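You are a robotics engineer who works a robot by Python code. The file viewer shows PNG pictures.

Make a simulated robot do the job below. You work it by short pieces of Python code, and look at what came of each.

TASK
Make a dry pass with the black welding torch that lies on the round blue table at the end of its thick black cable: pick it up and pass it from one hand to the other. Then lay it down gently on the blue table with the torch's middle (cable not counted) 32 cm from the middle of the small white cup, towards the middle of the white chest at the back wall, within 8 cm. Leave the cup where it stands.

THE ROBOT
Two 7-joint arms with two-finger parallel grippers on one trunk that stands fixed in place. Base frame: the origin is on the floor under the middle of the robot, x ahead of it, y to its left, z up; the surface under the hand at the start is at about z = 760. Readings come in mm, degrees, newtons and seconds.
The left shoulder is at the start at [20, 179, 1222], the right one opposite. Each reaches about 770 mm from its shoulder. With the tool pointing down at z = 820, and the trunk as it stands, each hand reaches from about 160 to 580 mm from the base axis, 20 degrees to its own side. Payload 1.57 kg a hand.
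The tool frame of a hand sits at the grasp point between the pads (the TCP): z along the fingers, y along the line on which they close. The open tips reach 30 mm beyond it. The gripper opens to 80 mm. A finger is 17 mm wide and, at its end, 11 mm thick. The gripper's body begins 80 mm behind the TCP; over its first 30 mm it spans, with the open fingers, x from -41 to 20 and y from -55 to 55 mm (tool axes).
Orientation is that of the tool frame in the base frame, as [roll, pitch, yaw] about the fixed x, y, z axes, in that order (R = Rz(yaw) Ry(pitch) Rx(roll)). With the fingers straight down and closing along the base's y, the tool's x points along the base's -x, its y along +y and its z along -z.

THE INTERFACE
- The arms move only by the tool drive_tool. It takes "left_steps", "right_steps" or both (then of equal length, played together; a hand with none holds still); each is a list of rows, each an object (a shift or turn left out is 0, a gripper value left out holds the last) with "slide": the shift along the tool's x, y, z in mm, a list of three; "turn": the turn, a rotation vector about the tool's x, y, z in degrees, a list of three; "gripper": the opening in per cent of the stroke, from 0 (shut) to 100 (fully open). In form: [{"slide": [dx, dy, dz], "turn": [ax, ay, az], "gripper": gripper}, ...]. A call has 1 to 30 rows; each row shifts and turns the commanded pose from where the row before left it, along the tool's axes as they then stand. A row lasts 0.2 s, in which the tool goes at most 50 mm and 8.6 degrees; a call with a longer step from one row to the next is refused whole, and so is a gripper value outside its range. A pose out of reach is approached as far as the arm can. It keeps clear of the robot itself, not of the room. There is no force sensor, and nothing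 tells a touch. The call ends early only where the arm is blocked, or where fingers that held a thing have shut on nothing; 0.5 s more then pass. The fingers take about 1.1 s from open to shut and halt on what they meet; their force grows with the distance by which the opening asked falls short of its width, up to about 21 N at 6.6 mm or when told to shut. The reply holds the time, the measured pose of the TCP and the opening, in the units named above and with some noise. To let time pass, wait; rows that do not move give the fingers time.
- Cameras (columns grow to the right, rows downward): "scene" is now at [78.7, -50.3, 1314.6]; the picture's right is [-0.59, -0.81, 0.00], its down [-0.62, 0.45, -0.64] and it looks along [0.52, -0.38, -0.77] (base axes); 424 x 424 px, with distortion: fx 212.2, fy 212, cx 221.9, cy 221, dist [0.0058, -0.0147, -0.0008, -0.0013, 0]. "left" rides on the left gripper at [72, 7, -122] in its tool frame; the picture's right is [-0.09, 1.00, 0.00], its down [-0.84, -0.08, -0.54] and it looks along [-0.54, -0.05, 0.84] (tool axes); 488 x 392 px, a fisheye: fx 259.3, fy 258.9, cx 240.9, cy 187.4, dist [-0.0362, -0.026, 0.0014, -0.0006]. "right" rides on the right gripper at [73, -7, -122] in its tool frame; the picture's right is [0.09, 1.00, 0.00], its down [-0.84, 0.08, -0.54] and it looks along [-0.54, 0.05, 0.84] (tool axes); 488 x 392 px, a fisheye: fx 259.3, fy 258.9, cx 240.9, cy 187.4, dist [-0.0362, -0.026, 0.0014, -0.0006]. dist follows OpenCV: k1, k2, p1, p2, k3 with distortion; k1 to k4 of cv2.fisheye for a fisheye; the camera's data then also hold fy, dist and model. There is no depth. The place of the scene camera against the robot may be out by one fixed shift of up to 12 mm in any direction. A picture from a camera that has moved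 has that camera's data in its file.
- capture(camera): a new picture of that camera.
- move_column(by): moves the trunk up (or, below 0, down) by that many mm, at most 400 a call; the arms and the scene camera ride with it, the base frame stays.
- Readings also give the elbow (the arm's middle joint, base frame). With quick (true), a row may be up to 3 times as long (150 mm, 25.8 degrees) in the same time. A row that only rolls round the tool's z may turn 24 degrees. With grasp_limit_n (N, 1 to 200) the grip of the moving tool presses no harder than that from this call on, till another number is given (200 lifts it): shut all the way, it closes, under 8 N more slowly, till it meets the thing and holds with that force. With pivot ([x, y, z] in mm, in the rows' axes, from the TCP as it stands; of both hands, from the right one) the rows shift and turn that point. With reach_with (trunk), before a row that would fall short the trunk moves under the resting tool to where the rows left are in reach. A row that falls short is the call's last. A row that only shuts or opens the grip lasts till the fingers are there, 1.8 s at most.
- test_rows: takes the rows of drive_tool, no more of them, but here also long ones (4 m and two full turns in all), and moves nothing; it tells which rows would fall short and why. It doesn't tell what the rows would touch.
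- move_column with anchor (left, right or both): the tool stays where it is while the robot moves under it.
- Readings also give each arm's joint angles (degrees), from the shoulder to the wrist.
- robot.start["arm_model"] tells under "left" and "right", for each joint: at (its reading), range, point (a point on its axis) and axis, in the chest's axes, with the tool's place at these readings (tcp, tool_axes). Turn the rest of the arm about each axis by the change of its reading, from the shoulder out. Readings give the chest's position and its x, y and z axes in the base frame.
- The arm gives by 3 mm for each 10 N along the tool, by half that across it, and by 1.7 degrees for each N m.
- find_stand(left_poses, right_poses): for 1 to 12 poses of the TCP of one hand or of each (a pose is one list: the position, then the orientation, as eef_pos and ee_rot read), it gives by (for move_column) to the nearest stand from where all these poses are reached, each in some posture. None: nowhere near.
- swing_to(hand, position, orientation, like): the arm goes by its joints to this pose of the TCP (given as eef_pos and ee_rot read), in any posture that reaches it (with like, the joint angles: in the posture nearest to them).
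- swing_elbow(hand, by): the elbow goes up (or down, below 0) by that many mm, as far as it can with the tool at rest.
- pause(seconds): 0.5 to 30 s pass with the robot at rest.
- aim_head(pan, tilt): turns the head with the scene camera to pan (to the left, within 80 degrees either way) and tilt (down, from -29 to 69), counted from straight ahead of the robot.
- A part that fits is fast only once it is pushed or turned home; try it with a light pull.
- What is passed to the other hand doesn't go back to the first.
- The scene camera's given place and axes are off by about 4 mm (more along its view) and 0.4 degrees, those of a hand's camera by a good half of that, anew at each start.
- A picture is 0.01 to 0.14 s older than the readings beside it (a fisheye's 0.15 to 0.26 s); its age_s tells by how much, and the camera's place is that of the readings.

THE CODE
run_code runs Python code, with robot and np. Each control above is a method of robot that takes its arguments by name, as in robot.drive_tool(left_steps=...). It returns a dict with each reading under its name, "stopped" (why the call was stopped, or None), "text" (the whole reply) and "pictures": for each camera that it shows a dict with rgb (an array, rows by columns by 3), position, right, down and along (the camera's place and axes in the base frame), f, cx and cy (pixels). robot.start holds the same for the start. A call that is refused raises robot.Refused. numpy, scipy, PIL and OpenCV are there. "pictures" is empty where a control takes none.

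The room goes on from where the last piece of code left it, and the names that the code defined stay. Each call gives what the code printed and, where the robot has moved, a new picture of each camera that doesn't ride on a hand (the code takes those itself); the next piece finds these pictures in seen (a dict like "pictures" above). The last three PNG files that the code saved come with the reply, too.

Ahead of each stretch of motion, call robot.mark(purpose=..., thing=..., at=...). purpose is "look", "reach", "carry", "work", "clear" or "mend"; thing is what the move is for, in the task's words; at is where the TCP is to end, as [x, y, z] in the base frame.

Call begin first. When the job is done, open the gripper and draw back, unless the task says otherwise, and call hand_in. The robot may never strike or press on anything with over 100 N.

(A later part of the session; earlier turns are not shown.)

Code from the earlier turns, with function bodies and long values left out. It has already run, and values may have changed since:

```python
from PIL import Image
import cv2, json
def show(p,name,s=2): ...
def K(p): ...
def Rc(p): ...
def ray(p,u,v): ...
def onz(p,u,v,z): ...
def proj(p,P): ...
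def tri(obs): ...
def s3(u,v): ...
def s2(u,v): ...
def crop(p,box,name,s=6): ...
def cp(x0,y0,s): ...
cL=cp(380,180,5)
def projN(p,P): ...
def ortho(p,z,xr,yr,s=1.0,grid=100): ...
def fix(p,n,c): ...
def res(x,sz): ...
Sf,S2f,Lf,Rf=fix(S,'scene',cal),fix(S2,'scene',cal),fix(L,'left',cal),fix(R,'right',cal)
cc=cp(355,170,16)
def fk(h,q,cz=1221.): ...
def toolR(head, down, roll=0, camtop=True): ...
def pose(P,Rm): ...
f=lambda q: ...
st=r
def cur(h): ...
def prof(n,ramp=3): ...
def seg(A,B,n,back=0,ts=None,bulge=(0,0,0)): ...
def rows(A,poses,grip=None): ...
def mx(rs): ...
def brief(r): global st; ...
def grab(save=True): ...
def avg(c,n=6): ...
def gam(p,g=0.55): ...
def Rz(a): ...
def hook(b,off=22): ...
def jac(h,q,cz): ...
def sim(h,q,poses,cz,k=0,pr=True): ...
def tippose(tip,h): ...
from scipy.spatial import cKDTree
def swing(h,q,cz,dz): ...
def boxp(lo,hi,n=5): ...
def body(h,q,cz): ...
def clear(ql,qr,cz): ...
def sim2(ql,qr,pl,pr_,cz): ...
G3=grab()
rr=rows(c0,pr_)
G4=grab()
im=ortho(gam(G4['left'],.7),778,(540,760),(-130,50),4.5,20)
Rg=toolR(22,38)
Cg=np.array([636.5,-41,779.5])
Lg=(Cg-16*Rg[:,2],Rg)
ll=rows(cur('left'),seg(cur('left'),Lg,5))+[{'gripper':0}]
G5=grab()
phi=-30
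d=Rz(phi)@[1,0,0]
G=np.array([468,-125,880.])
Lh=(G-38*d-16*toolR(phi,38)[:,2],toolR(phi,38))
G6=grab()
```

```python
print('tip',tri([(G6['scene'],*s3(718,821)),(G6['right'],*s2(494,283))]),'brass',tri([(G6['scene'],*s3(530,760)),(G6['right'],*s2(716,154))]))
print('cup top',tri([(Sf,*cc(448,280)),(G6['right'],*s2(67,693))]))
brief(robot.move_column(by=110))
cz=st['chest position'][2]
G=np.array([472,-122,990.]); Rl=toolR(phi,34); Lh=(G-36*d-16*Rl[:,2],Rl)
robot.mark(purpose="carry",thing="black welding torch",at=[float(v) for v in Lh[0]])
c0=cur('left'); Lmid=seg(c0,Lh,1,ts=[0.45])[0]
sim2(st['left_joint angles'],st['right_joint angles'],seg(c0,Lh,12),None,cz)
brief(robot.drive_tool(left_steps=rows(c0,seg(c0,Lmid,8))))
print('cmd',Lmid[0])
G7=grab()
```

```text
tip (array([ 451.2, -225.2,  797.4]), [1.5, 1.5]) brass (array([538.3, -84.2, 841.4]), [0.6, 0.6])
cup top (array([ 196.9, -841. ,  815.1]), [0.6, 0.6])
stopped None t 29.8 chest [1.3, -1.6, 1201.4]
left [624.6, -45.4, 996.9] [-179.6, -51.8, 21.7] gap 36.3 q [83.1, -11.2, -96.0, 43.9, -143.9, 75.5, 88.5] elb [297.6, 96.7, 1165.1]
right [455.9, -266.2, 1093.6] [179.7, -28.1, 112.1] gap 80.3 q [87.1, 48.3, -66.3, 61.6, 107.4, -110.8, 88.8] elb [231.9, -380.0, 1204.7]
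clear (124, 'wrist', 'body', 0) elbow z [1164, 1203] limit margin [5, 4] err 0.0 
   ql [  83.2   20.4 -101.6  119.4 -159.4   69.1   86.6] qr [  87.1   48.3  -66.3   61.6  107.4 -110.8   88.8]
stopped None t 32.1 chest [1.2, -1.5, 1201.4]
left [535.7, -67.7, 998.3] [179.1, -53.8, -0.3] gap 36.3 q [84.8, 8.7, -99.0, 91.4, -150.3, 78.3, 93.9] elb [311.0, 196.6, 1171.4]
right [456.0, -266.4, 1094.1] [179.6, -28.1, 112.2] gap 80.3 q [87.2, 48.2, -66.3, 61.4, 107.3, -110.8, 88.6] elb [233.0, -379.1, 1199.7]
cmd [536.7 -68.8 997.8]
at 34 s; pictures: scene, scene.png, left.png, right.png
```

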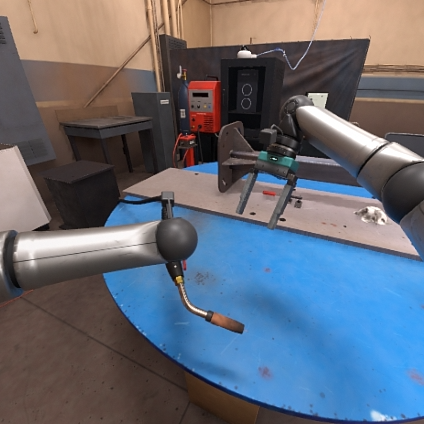

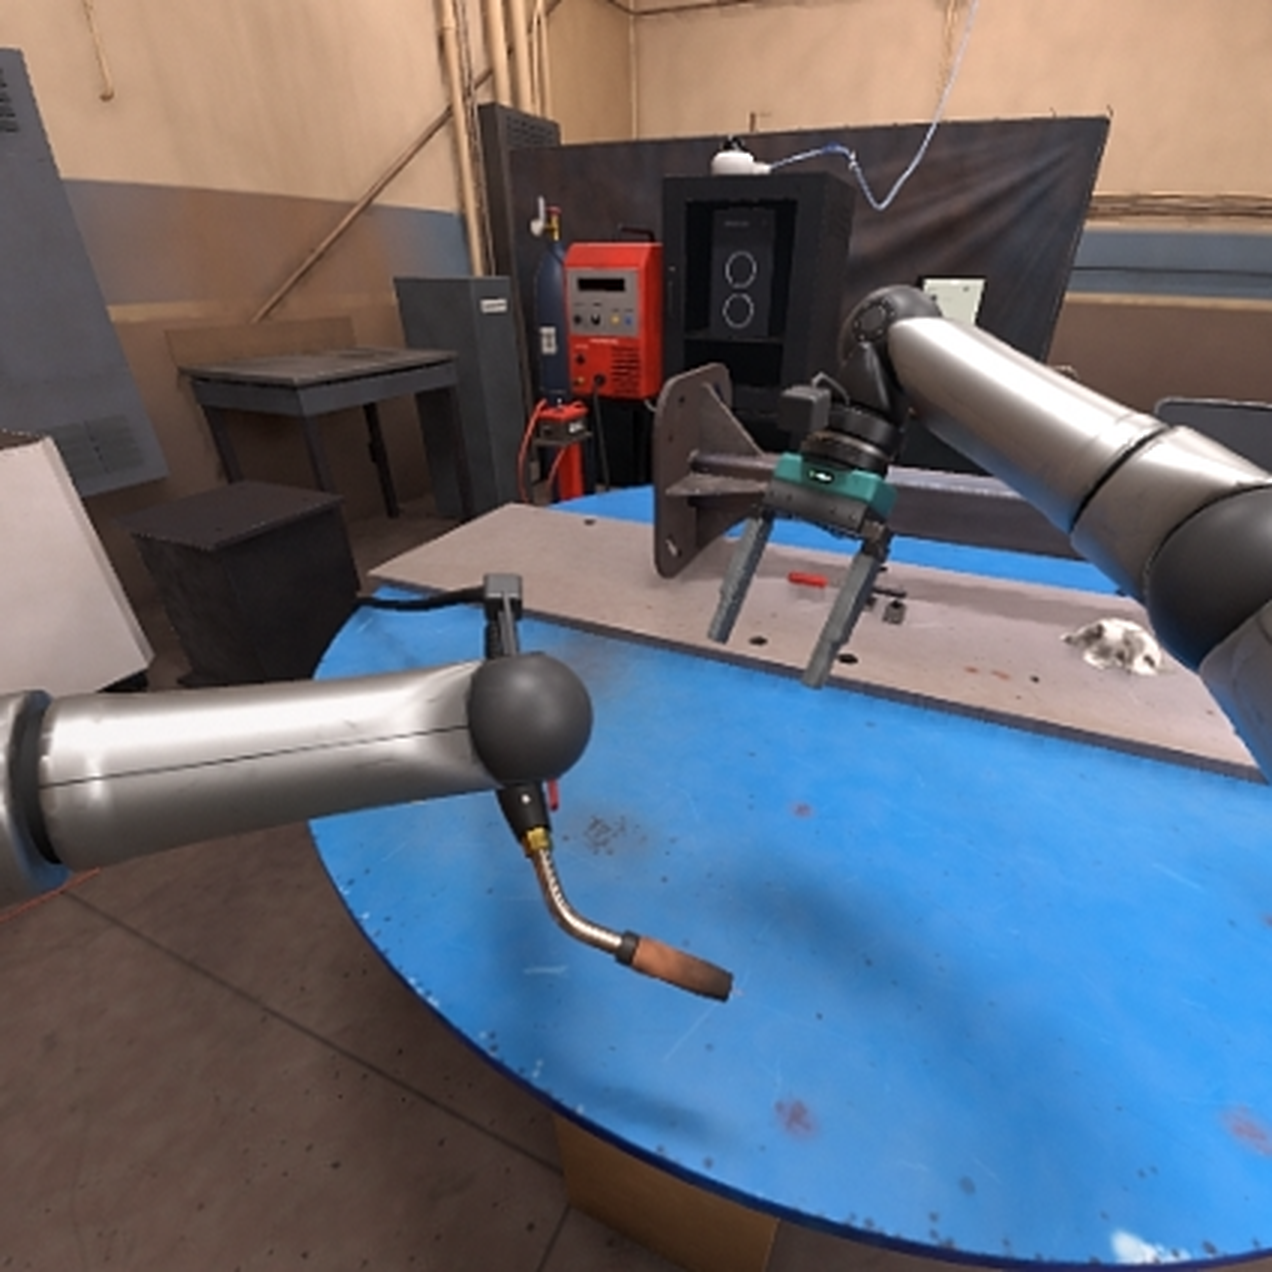

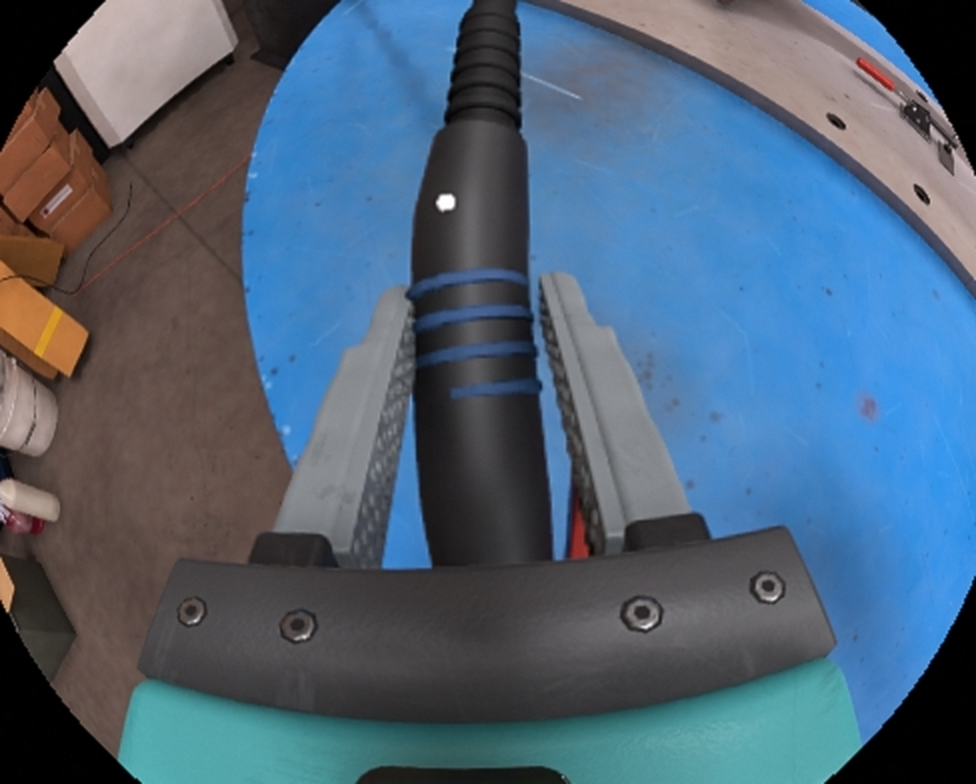

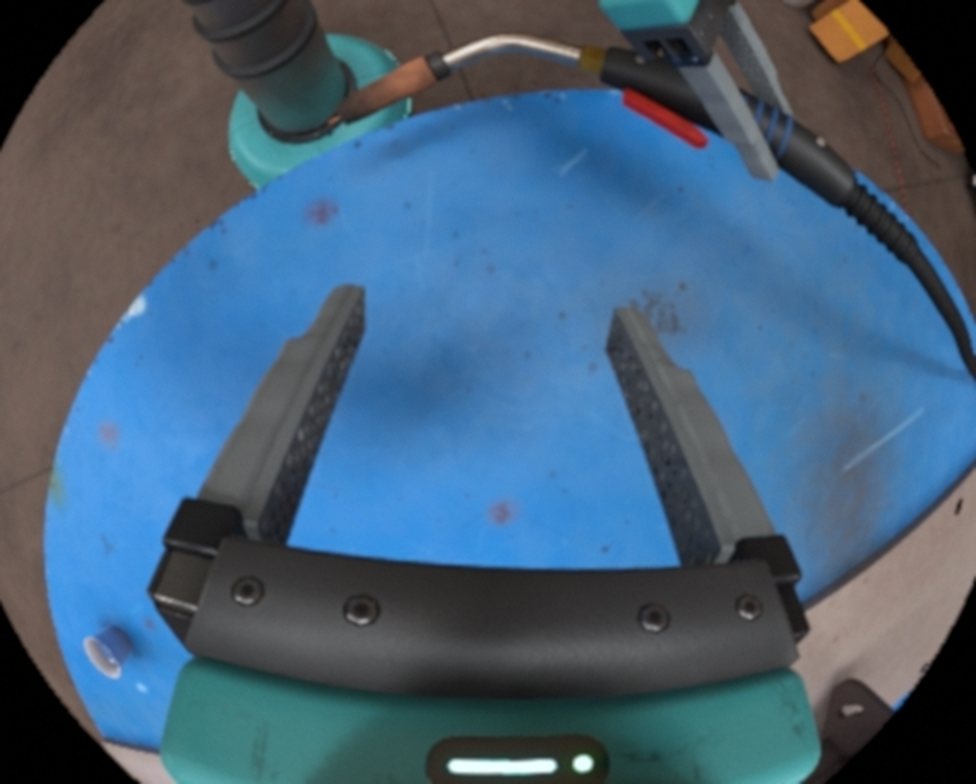

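```python
PL,RL=cur('left')
def inL(X): return RL.T@(X-PL)
s1=tri([(G7['left'],*s2(445,202)),(G7['right'],*s2(821,143))]); print('screw1',s1,inL(s1[0]))
br=tri([(G7['scene'],*s3(538,840)),(G7['right'],*s2(592,60))]); print('brass',br,inL(br[0]))
tp=tri([(G7['scene'],*s3(729,987)),(G7['right'],*s2(337,114))]); print('tip',tp,inL(tp[0]))
re=tri([(G7['left'],*s2(483,127)),(G7['right'],*s2(848,194))]); print('rear',re,inL(re[0]))
r2=tri([(G7['left'],*s2(473,322)),(G7['right'],*s2(768,130))]); print('ring2',r2,inL(r2[0]))
dv_=re[0]-br[0]; print('pitch',np.degrees(np.arctan2(dv_[2],np.hypot(*dv_[:2]))))
crop(gam(G7['right']),(290,0,488,150),'a.png',6)
for phi,Gx,Gy,dl,dr in ((-10,465,-110,32,76),(-15,465,-110,32,76),(-20,470,-115,32,76),(-15,455,-130,32,76),(-15,475,-140,32,76),(-20,470,-115,34,73)):
    d=Rz(phi)@[1,0,0]; G=np.array([Gx,Gy,1000.])
    Rl=toolR(phi,dl); Lh=(G-34*d-[0,0,13]-16*Rl[:,2],Rl); Rr=toolR(phi+180,dr); Rh_=(G-16*Rr[:,2],Rr)
    print('--',phi,Gx,Gy)
    a,b=sim2(st['left_joint angles'],st['right_joint angles'],seg(cur('left'),Lh,6),None,cz)
    pre=(Rh_[0]-50*Rr[:,2],Rr)
    a,b=sim2(a,b,None,seg(cur('right'),pre,6,back=210)+seg(pre,Rh_,3),cz)
```

```text
screw1 (array([ 577.6,  -64.1, 1012.1]), [0.7, 0.7]) [35.9 -4.2 25.5]
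brass (array([439.5, -71.3, 957.9]), [0.4, 0.4]) [-89.4   4.9 -53.7]
tip (array([ 305.1, -165. ,  919.6]), [1.1, 1.1]) [-199.4  100.7 -137.6]
rear (array([ 611.5,  -76.9, 1006.9]), [0.5, 0.5]) [51.7  7.9 56.3]
ring2 (array([549.9, -68.6, 992.3]), [0.1, 0.1]) [ 3.5  0.6 15. ]
pitch 15.887556796532436
-- -10 465 -110
clear (155, 'wrist', 'upper', 5) elbow z [1153, 1204] limit margin [4, 4] err 0.0 
   ql [  81.3    6.9 -102.5  115.2 -160.5   94.1  102.6] qr [  87.2   48.2  -66.3   61.4  107.3 -110.8   88.6]
clear (28, 'cam', 'cam', 8) elbow z [1153, 1176] limit margin [4, 2] err 0.0 
   ql [  81.3    6.9 -102.5  115.2 -160.5   94.1  102.6] qr [  82.6   23.1  -72.    65.3   88.6 -109.4   52.8]
-- -15 465 -110
clear (158, 'cam', 'cam', 1) elbow z [1154, 1204] limit margin [2, 4] err 0.0 
   ql [  81.7   10.9 -102.9  118.  -161.9   88.8   99.6] qr [  87.2   48.2  -66.3   61.4  107.3 -110.8   88.6]
clear (28, 'cam', 'cam', 8) elbow z [1154, 1175] limit margin [2, 2] err 0.0 
   ql [  81.7   10.9 -102.9  118.  -161.9   88.8   99.6] qr [  82.3   23.9  -71.7   66.    89.3 -108.7   57.8]
-- -20 470 -115
clear (159, 'cam', 'cam', 0) elbow z [1156, 1204] limit margin [1, 4] err 0.0 
   ql [  82.    14.1 -102.9  118.4 -162.7   82.1   95.9] qr [  87.2   48.2  -66.3   61.4  107.3 -110.8   88.6]
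clear (28, 'cam', 'cam', 8) elbow z [1156, 1175] limit margin [1, 3] err 0.0 
   ql [  82.    14.1 -102.9  118.4 -162.7   82.1   95.9] qr [  82.4   24.5  -71.4   64.8   89.4 -107.9   61.1]
-- -15 455 -130
clear (151, 'wrist', 'upper', 5) elbow z [1153, 1204] limit margin [3, 4] err 0.0 
   ql [  81.4    6.5 -102.8  116.  -161.3   91.   100.6] qr [  87.2   48.2  -66.3   61.4  107.3 -110.8   88.6]
clear (28, 'cam', 'cam', 8) elbow z [1153, 1172] limit margin [3, 2] err 0.0 
   ql [  81.4    6.5 -102.8  116.  -161.3   91.   100.6] qr [  81.5   28.4  -71.1   71.    90.  -109.1   58.4]
-- -15 475 -140
clear (148, 'cam', 'cam', 2) elbow z [1154, 1204] limit margin [3, 4] err 0.0 
   ql [  81.6    5.4 -102.1  110.8 -160.5   87.2   98.7] qr [  87.2   48.2  -66.3   61.4  107.3 -110.8   88.6]
clear (28, 'cam', 'cam', 8) elbow z [1154, 1177] limit margin [3, 2] err 0.0 
   ql [  81.6    5.4 -102.1  110.8 -160.5   87.2   98.7] qr [  82.7   25.8  -71.5   62.5   88.1 -109.3   52.3]
-- -20 470 -115
clear (159, 'cam', 'cam', 0) elbow z [1159, 1204] limit margin [4, 4] err 0.0 
   ql [  82.5   14.  -101.9  117.9 -159.6   81.6   94.7] qr [  87.2   48.2  -66.3   61.4  107.3 -110.8   88.6]
clear (31, 'cam', 'cam', 8) elbow z [1159, 1176] limit margin [4, 1] err 0.0 
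   ql [  82.5   14.  -101.9  117.9 -159.6   81.6   94.7] qr [  82.5   22.7  -71.1   59.9   90.5 -109.6   58.6]
at 34 s; pictures: a.png
```

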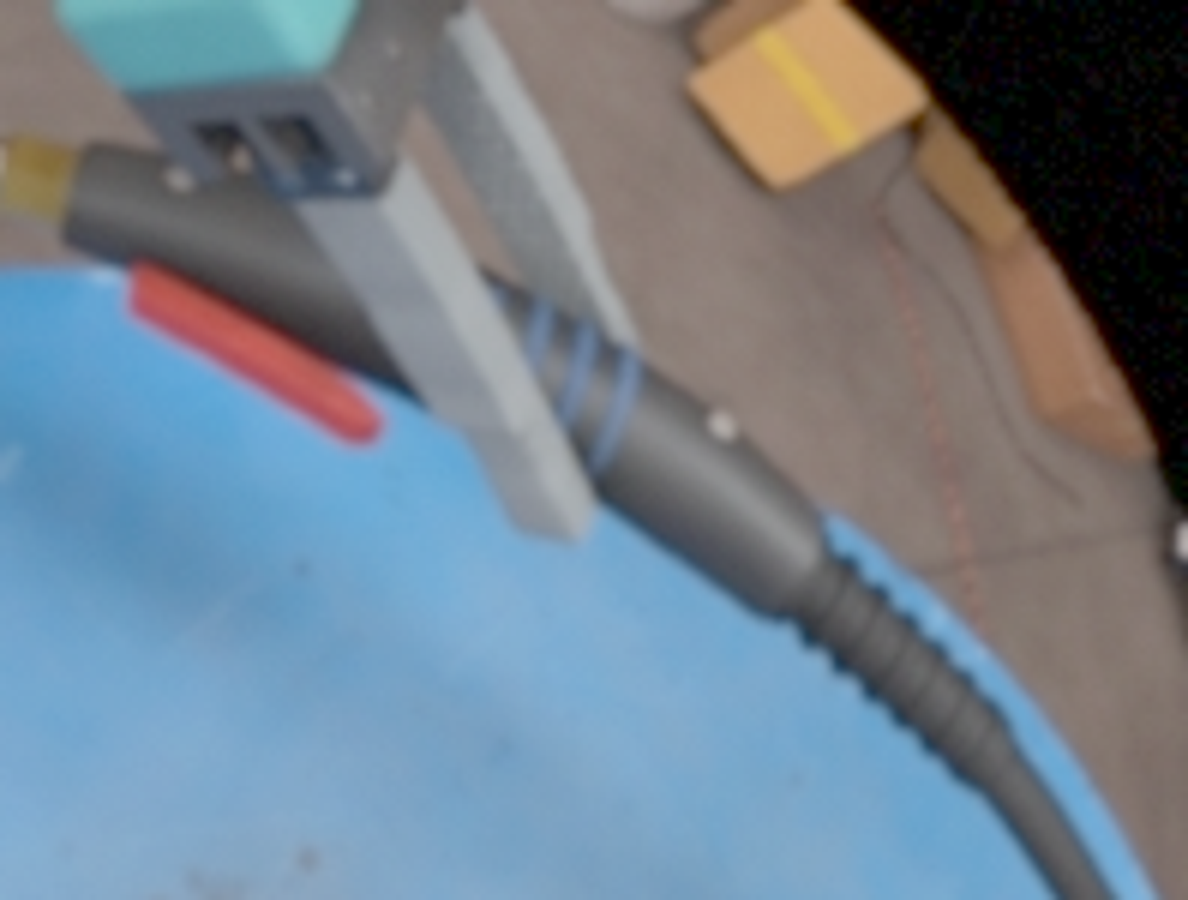

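```python
phi=-12; gL=np.array([30,-0.5,39.])
Rl=toolR(phi,33); G=np.array([475,-118,1000.]); Lh=(G-Rl@gL,Rl)
Rr=toolR(phi+180,73); Rh_=(G-15*Rr[:,2],Rr); pre=(Rh_[0]-65*Rr[:,2],Rr)
pl=seg(cur('left'),Lh,13,ts=np.r_[prof(10),1,1,1]); pr_=seg(cur('right'),pre,13,back=210,ts=np.r_[0,prof(12,4)],bulge=(0,0,8))
sim2(st['left_joint angles'],st['right_joint angles'],pl,pr_,cz)
ll=rows(cur('left'),pl); rr=rows(cur('right'),pr_,[None]*6+[78]*7); print(mx(ll),mx(rr))
t=robot.test_rows(left_steps=ll+[{}],right_steps=rr+rows(pre,[Rh_]))['text']; print(t)
if t.startswith('every'):
    robot.mark(purpose="carry",thing="black welding torch (to the other hand)",at=[float(v) for v in Lh[0]])
    brief(robot.drive_tool(left_steps=ll,right_steps=rr)); print(Lh[0],pre[0])
    G8=grab()
```

```text
clear (72, 'cam', 'fore', 12) elbow z [1147, 1202] limit margin [4, 0] err 4.0 
   ql [  80.     7.7 -100.1  113.3 -160.4   90.9   98.2] qr [  92.9   14.5  -75.2   41.    91.4 -115.    41.5]
(13, np.float64(16.6), np.float64(1.6)) (13, np.float64(18.8), np.float64(7.1))
every row is in reach
stopped None t 37.8 chest [0.2, -0.3, 1203.4]
left [428.8, -108.9, 996.6] [-179.9, -56.9, -11.5] gap 36.0 q [83.5, 6.5, -103.0, 112.7, -157.7, 90.1, 101.9] elb [309.2, 185.0, 1162.9]
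right [495.2, -122.0, 1075.6] [-179.9, -17.1, 168.3] gap 61.8 q [97.2, 15.6, -87.8, 42.6, 103.0, -110.9, 41.8] elb [306.1, -233.0, 1240.2]
[ 426.9 -108.3  996.1] [ 497.9 -122.9 1076.5]
at 38 s; pictures: scene, scene.png, left.png, right.png
```

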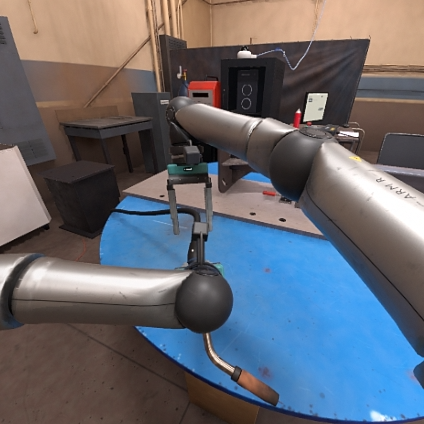

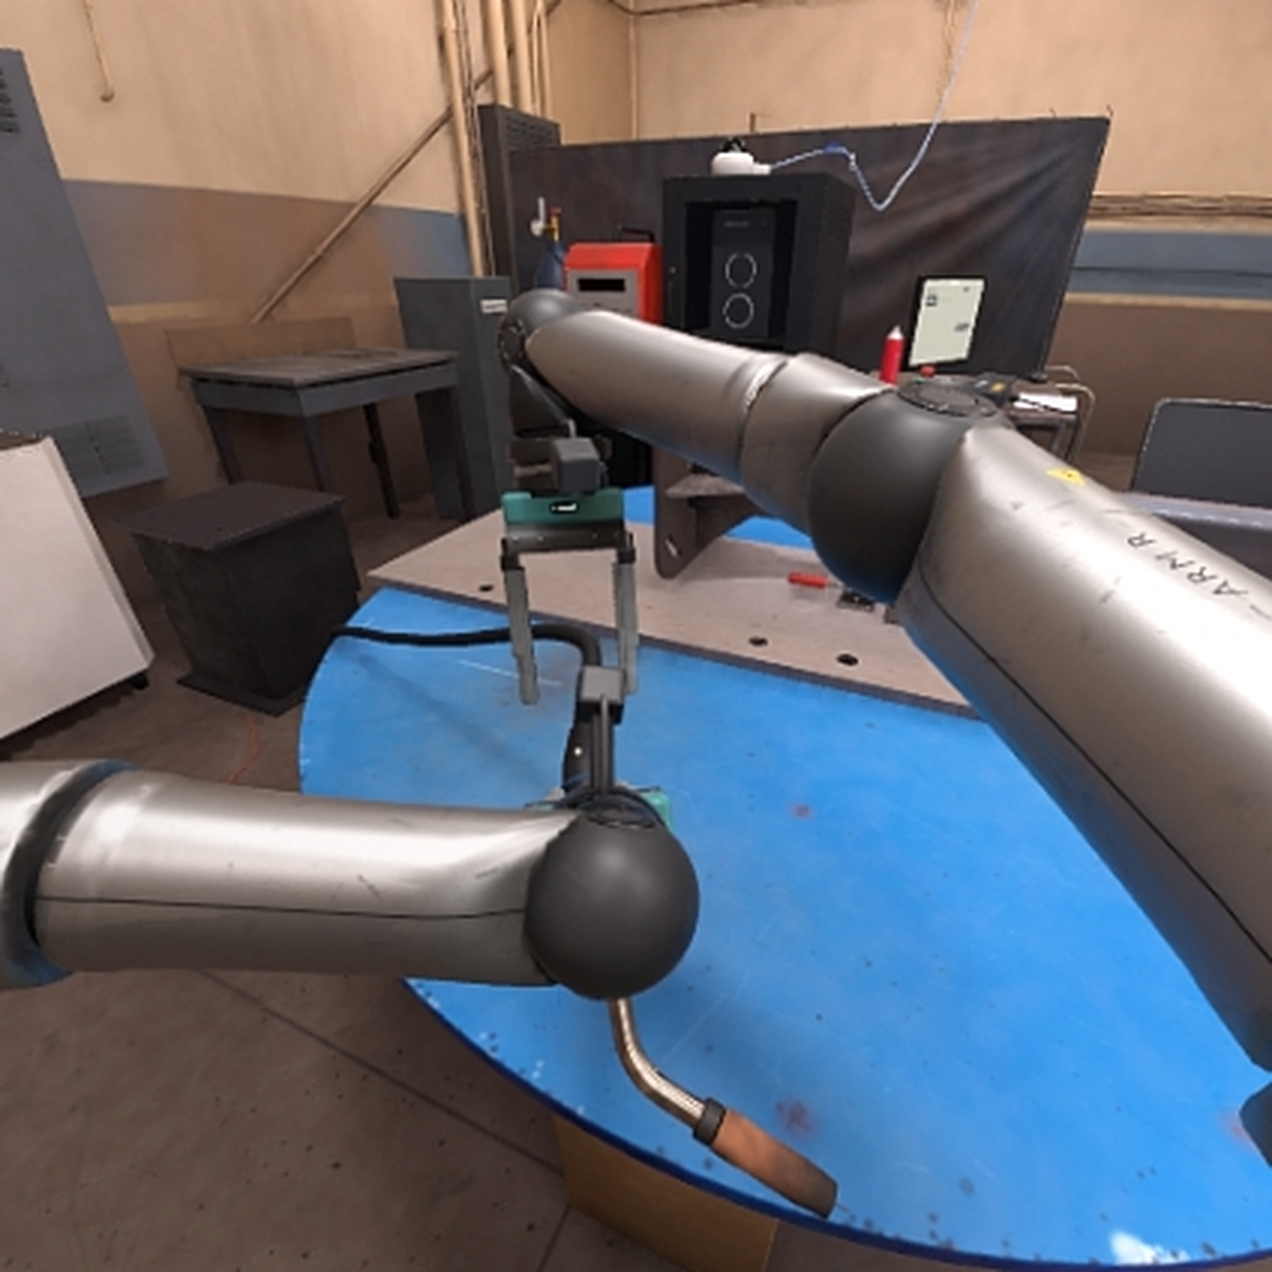

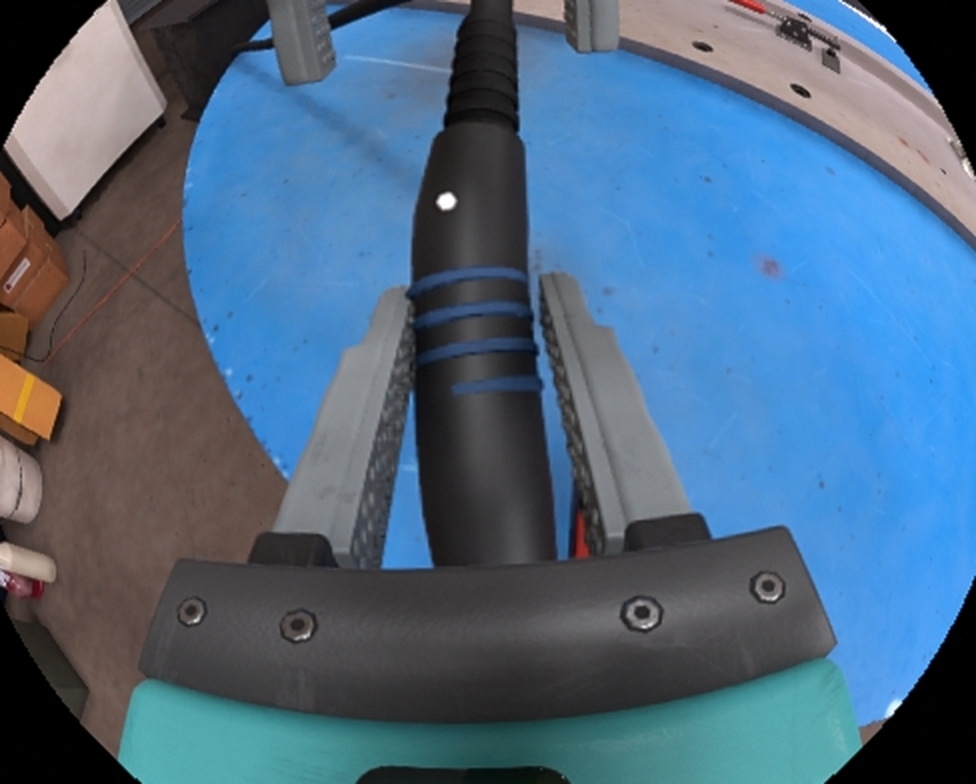

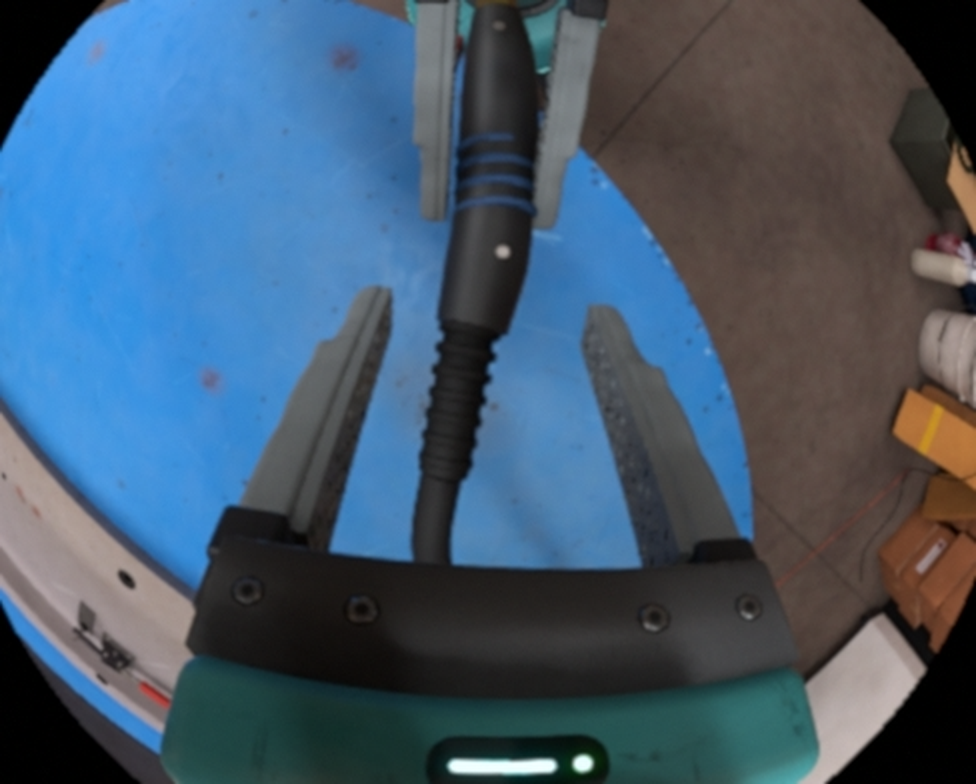

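```python
PL,RL=cur('left')
s1=tri([(G8['left'],*s2(446,201)),(G8['right'],*s2(503,252)),(G8['scene'],*s3(577,751))]); print('screw1',s1,inL(s1[0]))
G=PL+RL@gL; print('G',G,proj(G8['right'],G)*2+.5,proj(G8['left'],G)*2+.5)
print('left tips seen by right',[proj(G8['right'],PL+RL@[8.5,y,30])*2+.5 for y in(-23,23)])
print('cable end',onz(G8['scene'],*s3(331,632),770),onz(G8['left'],*s2(235,48),770),onz(G7['scene'],*s3(356,602),770))
C=avg('scene'); D=avg('left')
a_=np.array(Image.fromarray(gam(C,.45)['rgb']).crop((80,180,160,260)).resize((640,640),Image.BICUBIC))
b_=np.array(Image.fromarray(gam(D,.45)['rgb']).crop((80,0,160,80)).resize((640,640),Image.BICUBIC))
Image.fromarray(np.hstack([a_,b_])).save('a.png')
# chest front bottom corners
print('chest BL',tri([(Lf,*cL(228,424)),(G7['left'],*s2(110,149)),(G8['right'],*s2(882,614)),(G8['left'],*s2(62,219))]))
print('chest BR',tri([(G7['left'],*s2(238,44)),(G8['left'],*s2(167,104)),(G8['scene'],*s3(153,660)),(G5['scene'],*s3(129,607)),(G3['left'],*s2(74,88))]))
```

```text
screw1 (array([ 468.8, -111.7, 1010.1]), [0.4, 0.8, 0.5]) [33.  -5.2 25.9]
G [ 477.  -118.1 1000.4] [486.3 272.4] [464.9 200.1]
left tips seen by right [array([540.4, 231.5]), array([434.9, 222.9])]
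cable end [1228.1  145.2  770. ] [1248.   144.7  770. ] [1335.7  105.6  770. ]
chest BL (array([2085.4, 1494.2,  107.2]), [2.1, 7.9, 4.7, 8.6])
chest BR (array([2532.2,  928.7,  138.4]), [4.3, 6.7, 5.2, 10.3, 22.1])
at 38 s; pictures: a.png
```

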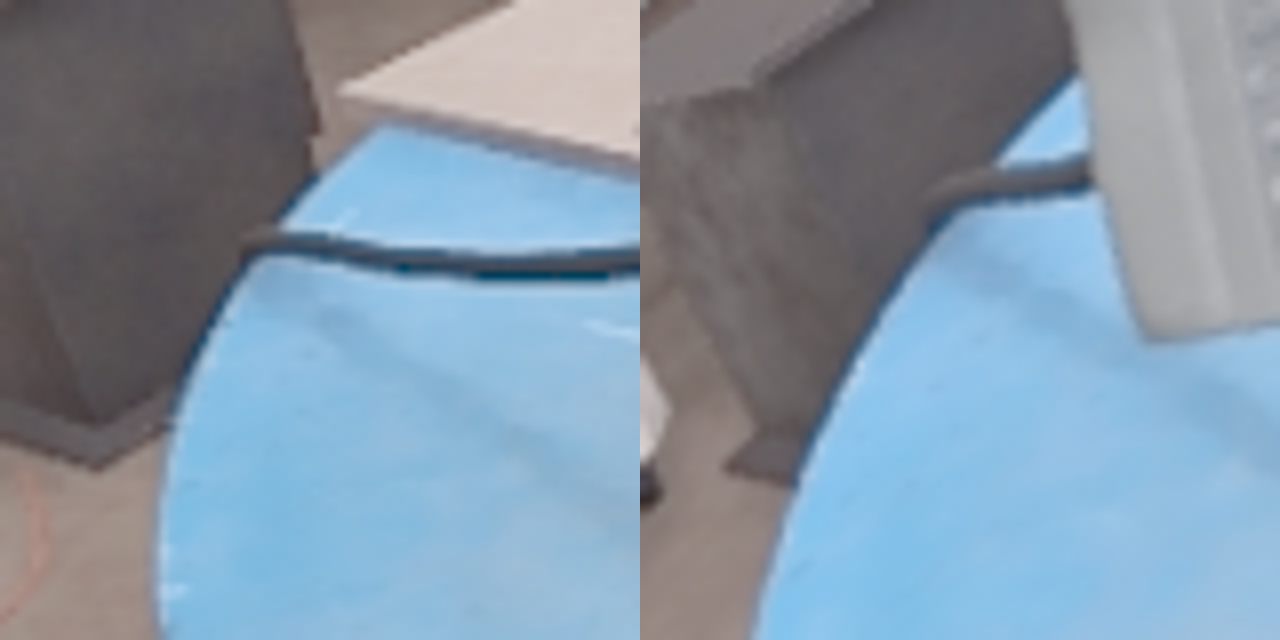

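```python
G=np.array([477,-118.5,998.5]); Rr=toolR(165,73); Rh_=(G-15*Rr[:,2],Rr)
fl=boxp([-8.5,-29,-30],[8.5,29,30],13)@RL.T+PL; fr=boxp([-8.5,-29,-30],[8.5,29,30],13)@Rr.T+Rh_[0]
gapf=cKDTree(fl).query(fr)[0].min(); print('finger clearance',gapf)
rr=rows(cur('right'),seg(cur('right'),Rh_,6))
t=robot.test_rows(right_steps=rr)['text']; print(t)
if gapf>4 and t.startswith('every'):
    robot.mark(purpose="reach",thing="black welding torch",at=[float(v) for v in Rh_[0]])
    brief(robot.drive_tool(right_steps=rr+[{'gripper':0}])); print(Rh_[0])
    G9=grab()
```

```text
finger clearance 5.204083600099026
every row is in reach
stopped None t 39.9 chest [0.3, -0.1, 1203.4]
left [428.9, -108.6, 996.8] [-179.9, -56.9, -11.4] gap 36.0 q [83.5, 6.5, -103.0, 112.7, -157.7, 90.2, 101.9] elb [309.2, 185.0, 1162.9]
right [483.0, -119.7, 1013.8] [-179.8, -16.8, 164.9] gap 36.3 q [90.1, 21.7, -87.2, 55.5, 101.2, -103.4, 50.6] elb [302.4, -259.6, 1204.6]
[ 481.2 -119.6 1012.8]
at 40 s; pictures: scene, scene.png, left.png, right.png
```

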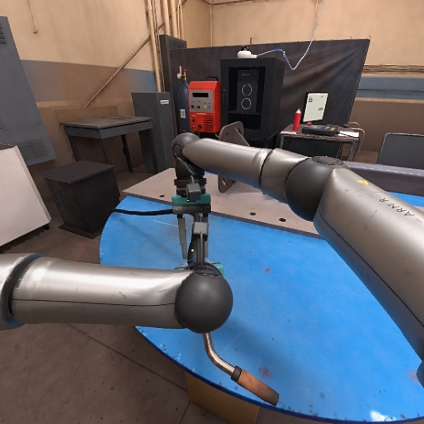

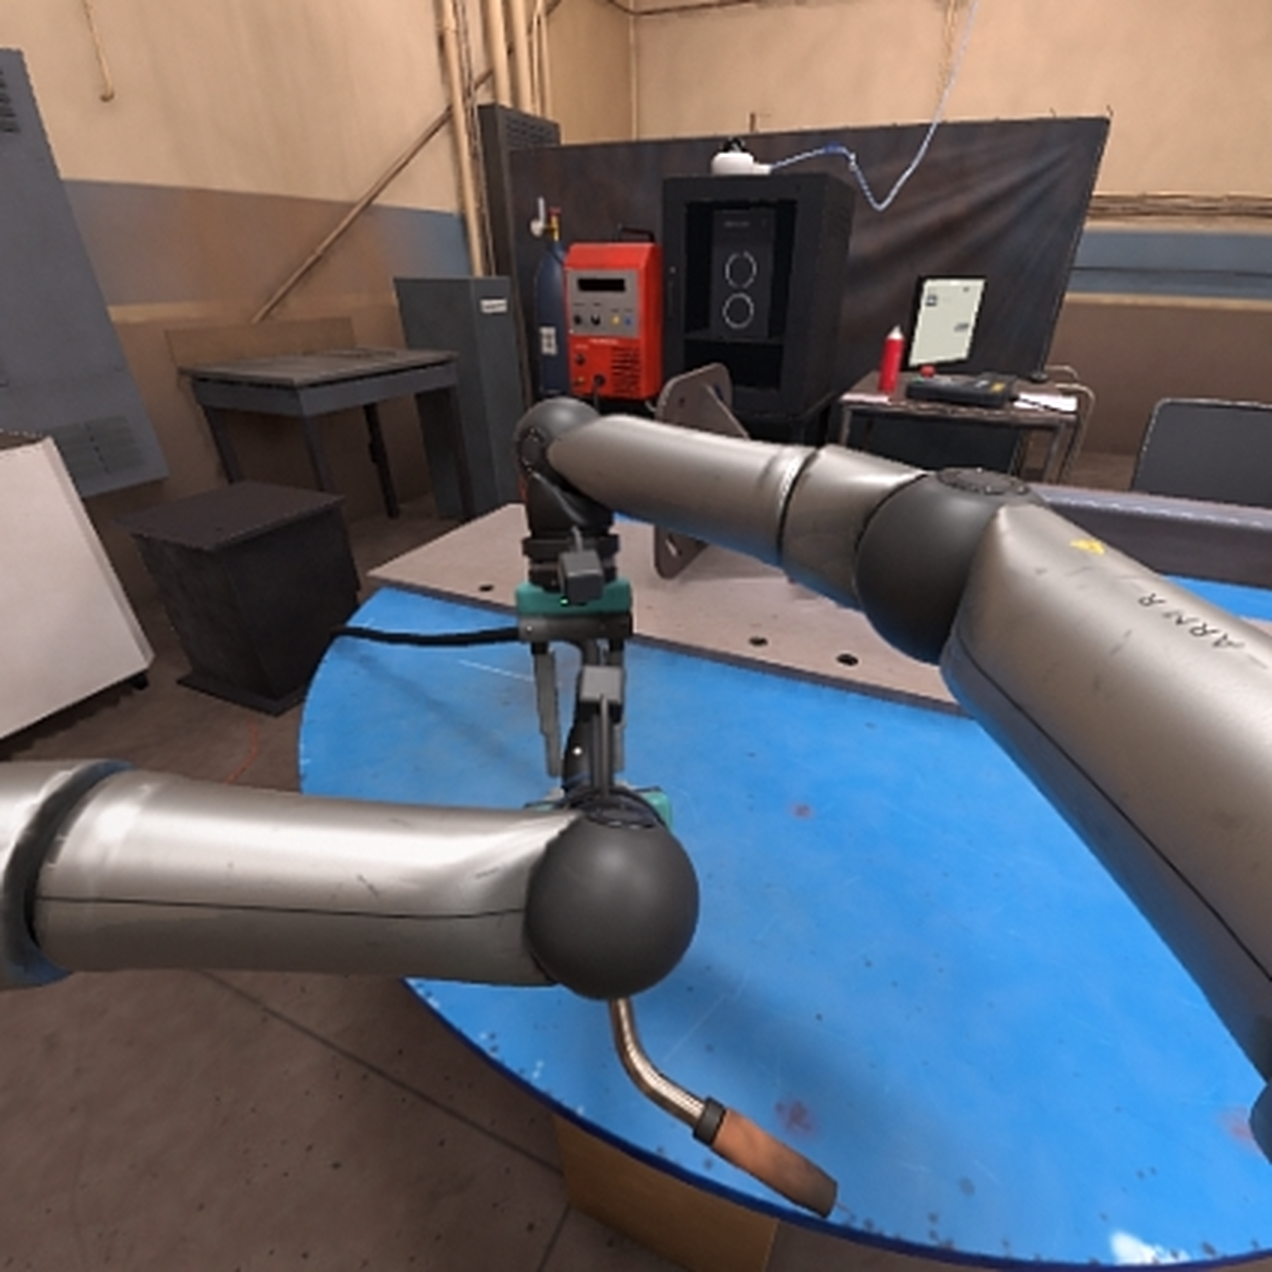

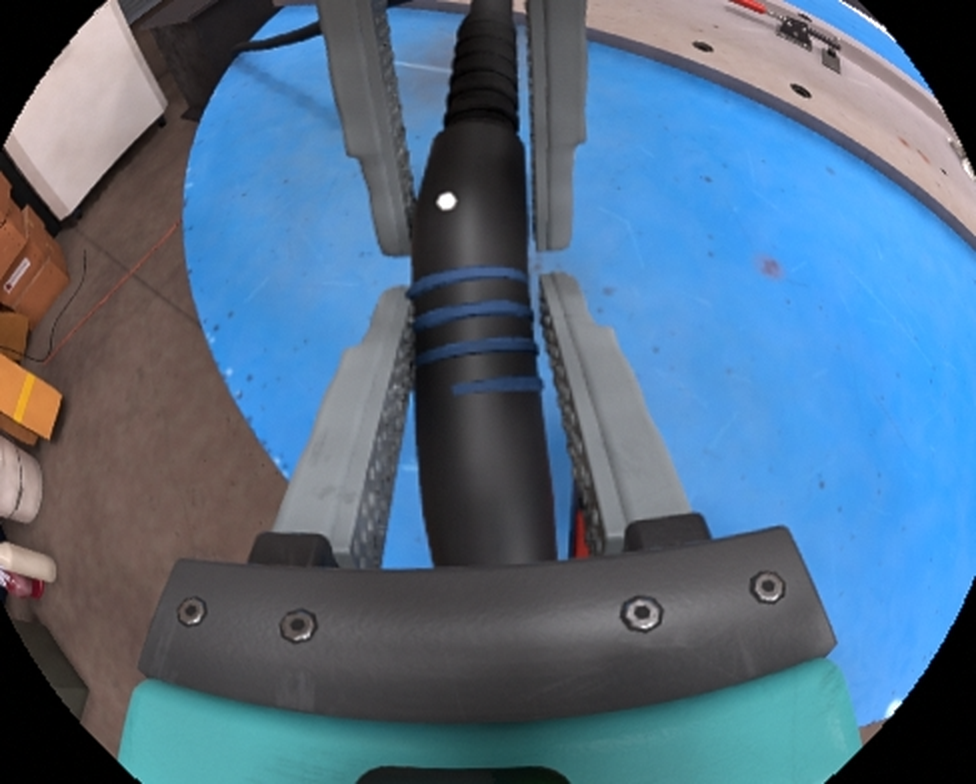

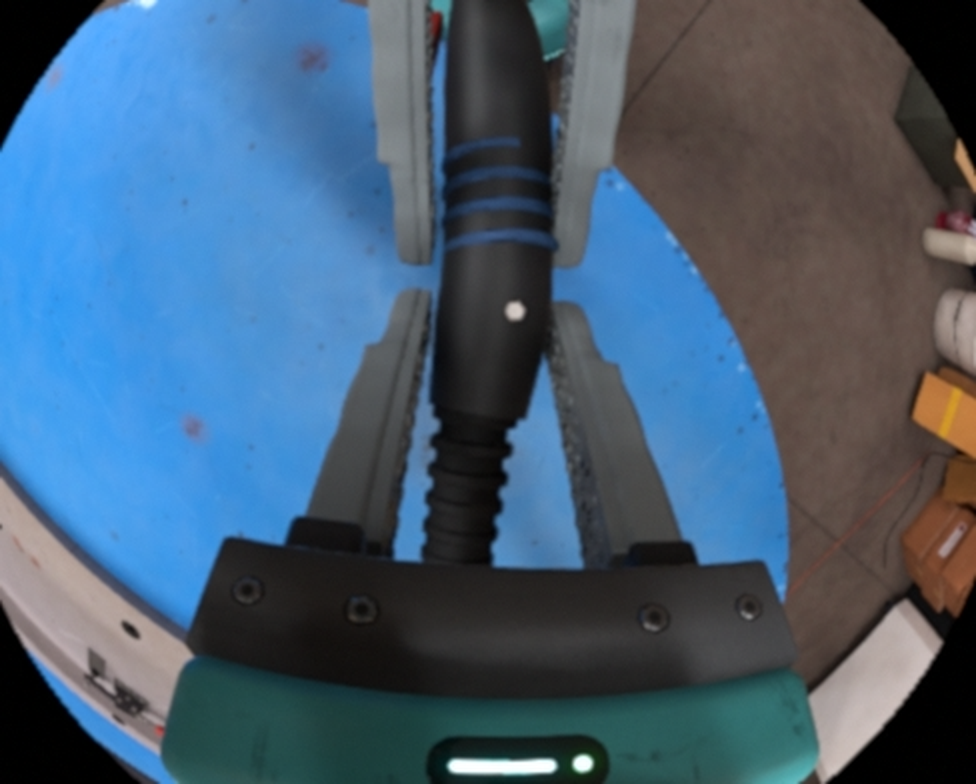

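```python
c0=cur('left'); Lb=(c0[0]-55*c0[1][:,2]+[0,0,8],c0[1])
Lp=(np.array([440,170,1070.]),toolR(-20,50))
robot.mark(purpose="clear",thing="black welding torch",at=[float(v) for v in Lp[0]])
ll=[{'gripper':g} for g in (38,42,46,50,85)]+rows(c0,seg(c0,Lb,5))
t=robot.test_rows(left_steps=ll)['text']; print(t)
if t.startswith('every'):
    brief(robot.drive_tool(left_steps=ll))
    G10=grab()
```

```text
every row is in reach
stopped None t 43.7 chest [1.5, 0.6, 1197.7]
left [383.2, -99.0, 1034.0] [179.7, -57.1, -11.9] gap 68.0 q [95.5, 5.3, -104.7, 124.8, -147.5, 95.6, 111.8] elb [313.6, 179.7, 1218.8]
right [482.3, -118.9, 1011.8] [-180.0, -16.6, 165.7] gap 36.2 q [91.3, 21.7, -89.1, 55.8, 102.8, -102.7, 50.0] elb [302.4, -259.6, 1204.6]
at 44 s; pictures: scene, scene.png, left.png, right.png
```

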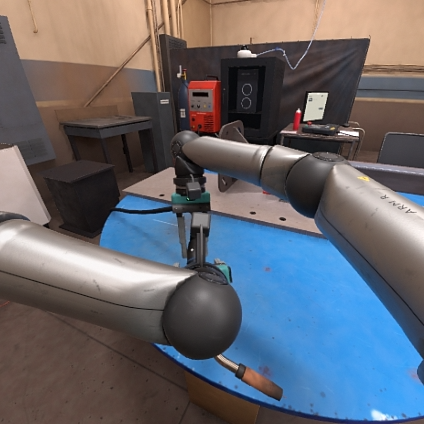

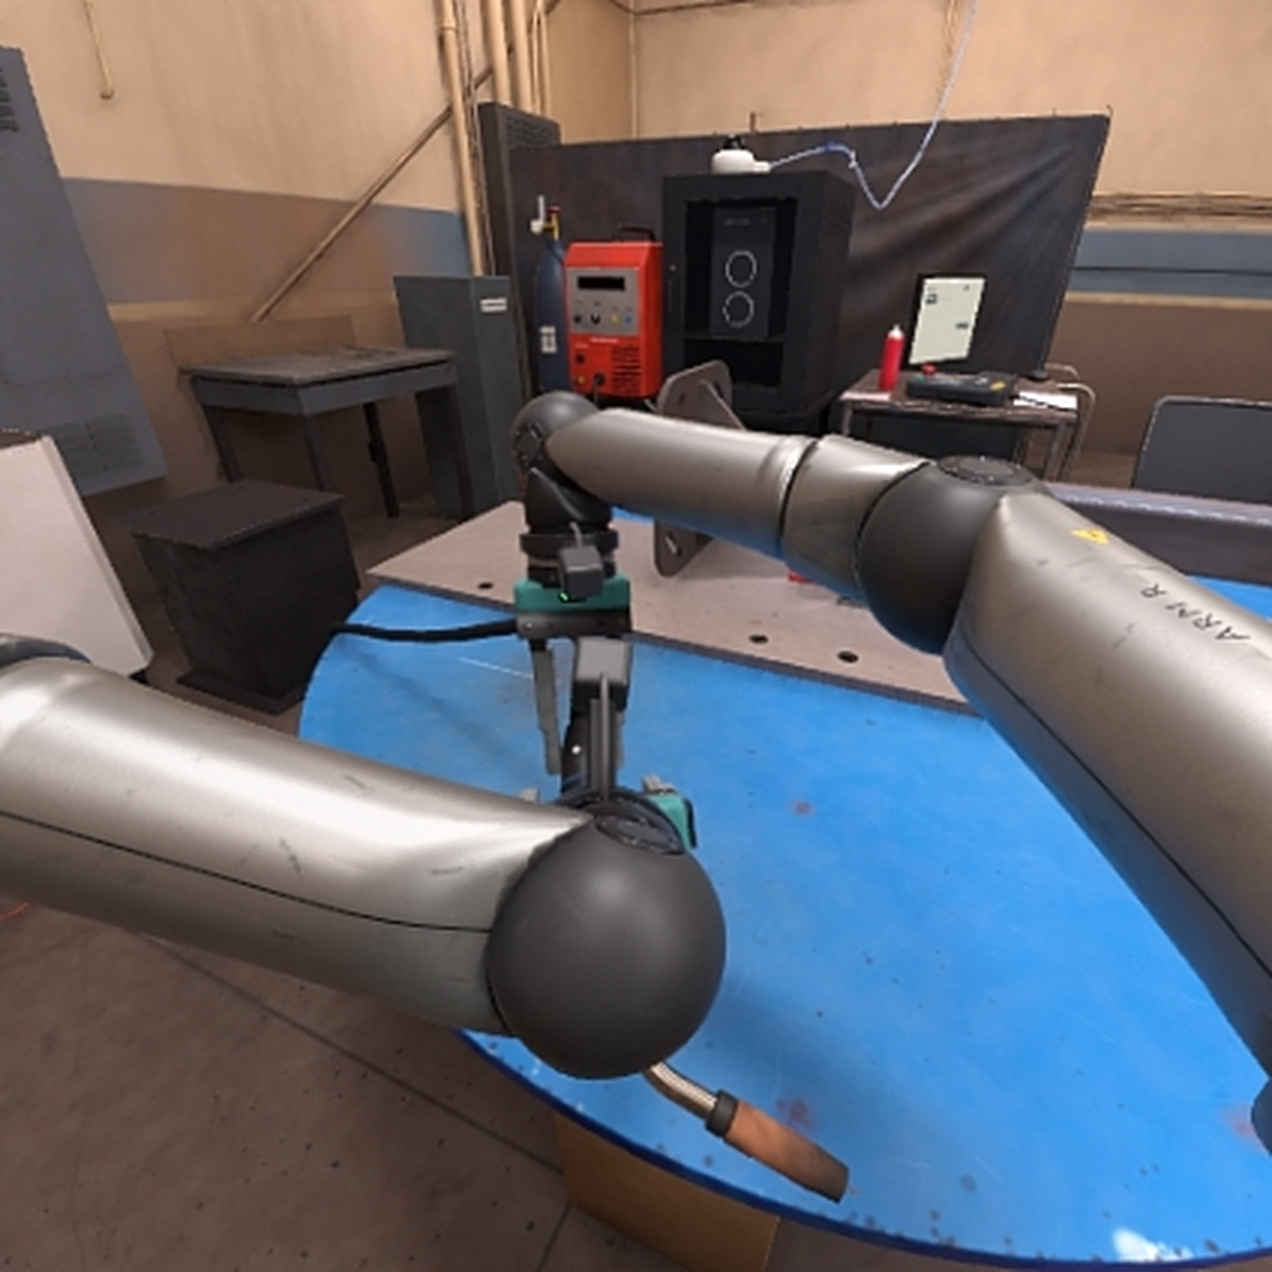

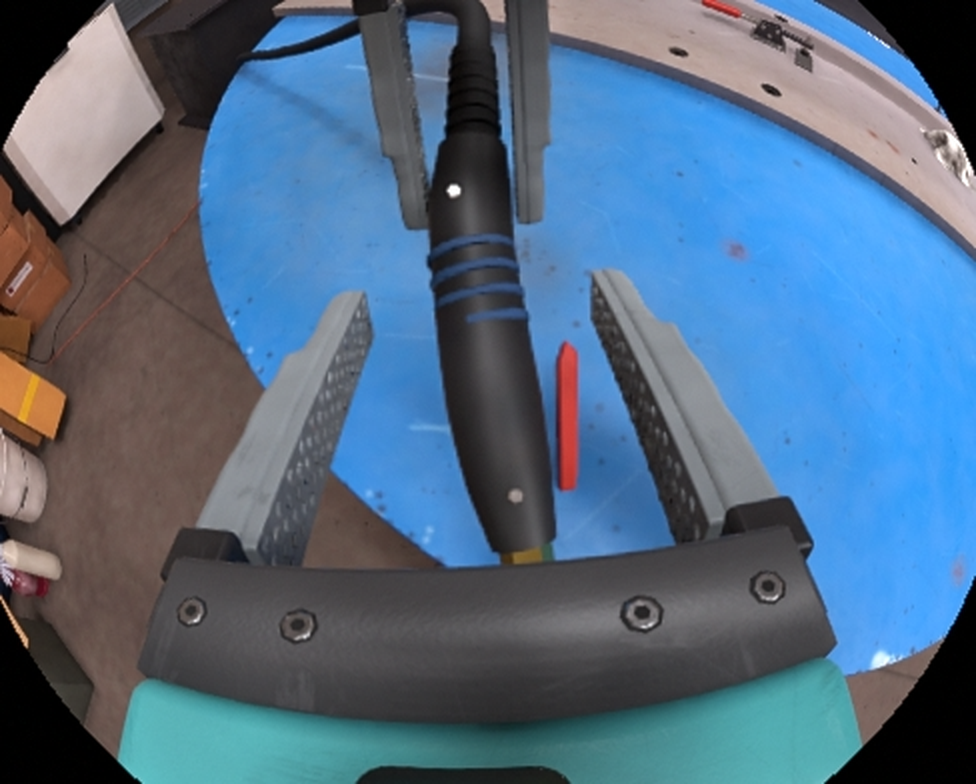

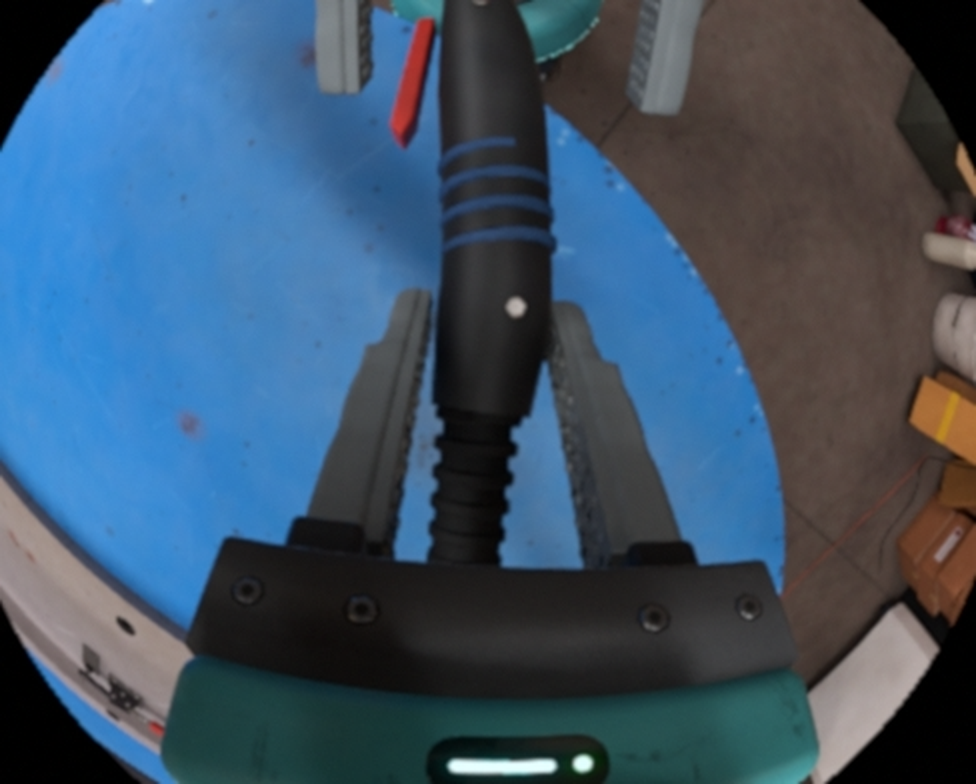

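```python
cup=np.array([196.5,-841]); chest=np.array([2430,1320.]); dv=(chest-cup)/np.linalg.norm(chest-cup); target=cup+320*dv
ph=60; u=Rz(ph)@[-1,0,0]; v=Rz(ph)@[0,-1,0]
Gf=np.r_[target,780]-105*u-38*v; print(target,Gf)
Re=toolR(180+ph,60); Eh=(np.r_[Gf[:2],985]-15*Re[:,2],Re)
cz=st['chest position'][2]
pr_=seg(cur('right'),Eh,22,back=210,ts=np.r_[0,0,prof(20,5)])
pl=seg(cur('left'),Lp,22,back=100,ts=np.r_[prof(11,3),np.ones(11)],bulge=(-8,0,12))
sim2(st['left_joint angles'],st['right_joint angles'],pl,pr_,cz)
ll=rows(cur('left'),pl); rr=rows(cur('right'),pr_); print(mx(ll),mx(rr))
t=robot.test_rows(left_steps=ll,right_steps=rr)['text']; print(t)
if t.startswith('every'):
    robot.mark(purpose="carry",thing="black welding torch",at=[float(x) for x in Gf-15*Re[:,2]])
    brief(robot.drive_tool(left_steps=ll,right_steps=rr)); print(Eh[0])
    G11=grab()
```

```text
[ 426.5 -618.5] [ 446.1 -508.6  780. ]
clear (77, 'cam', 'cam', 0) elbow z [1219, 1193] limit margin [6, 2] err 0.0 
   ql [  98.9   67.2  -93.1  128.1 -112.4   62.6   47.5] qr [  88.8   48.5  -92.4   47.6   65.2 -101.3  -62.9]
(22, np.float64(35.0), np.float64(2.4)) (22, np.float64(26.3), np.float64(5.0))
every row is in reach
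stopped None t 48.4 chest [0.9, -0.4, 1202.8]
left [440.7, 169.5, 1072.0] [-179.9, -40.0, -20.3] gap 68.0 q [110.2, 66.5, -106.4, 128.2, -111.8, 57.8, 49.4] elb [153.6, 433.1, 1241.0]
right [445.6, -499.8, 996.6] [178.9, -29.3, -120.6] gap 36.1 q [94.9, 48.3, -107.3, 48.0, 76.8, -97.5, -60.6] elb [237.2, -375.7, 1217.4]
[ 449.8 -502.1  998. ]
at 49 s; pictures: scene, scene.png, left.png, right.png
```

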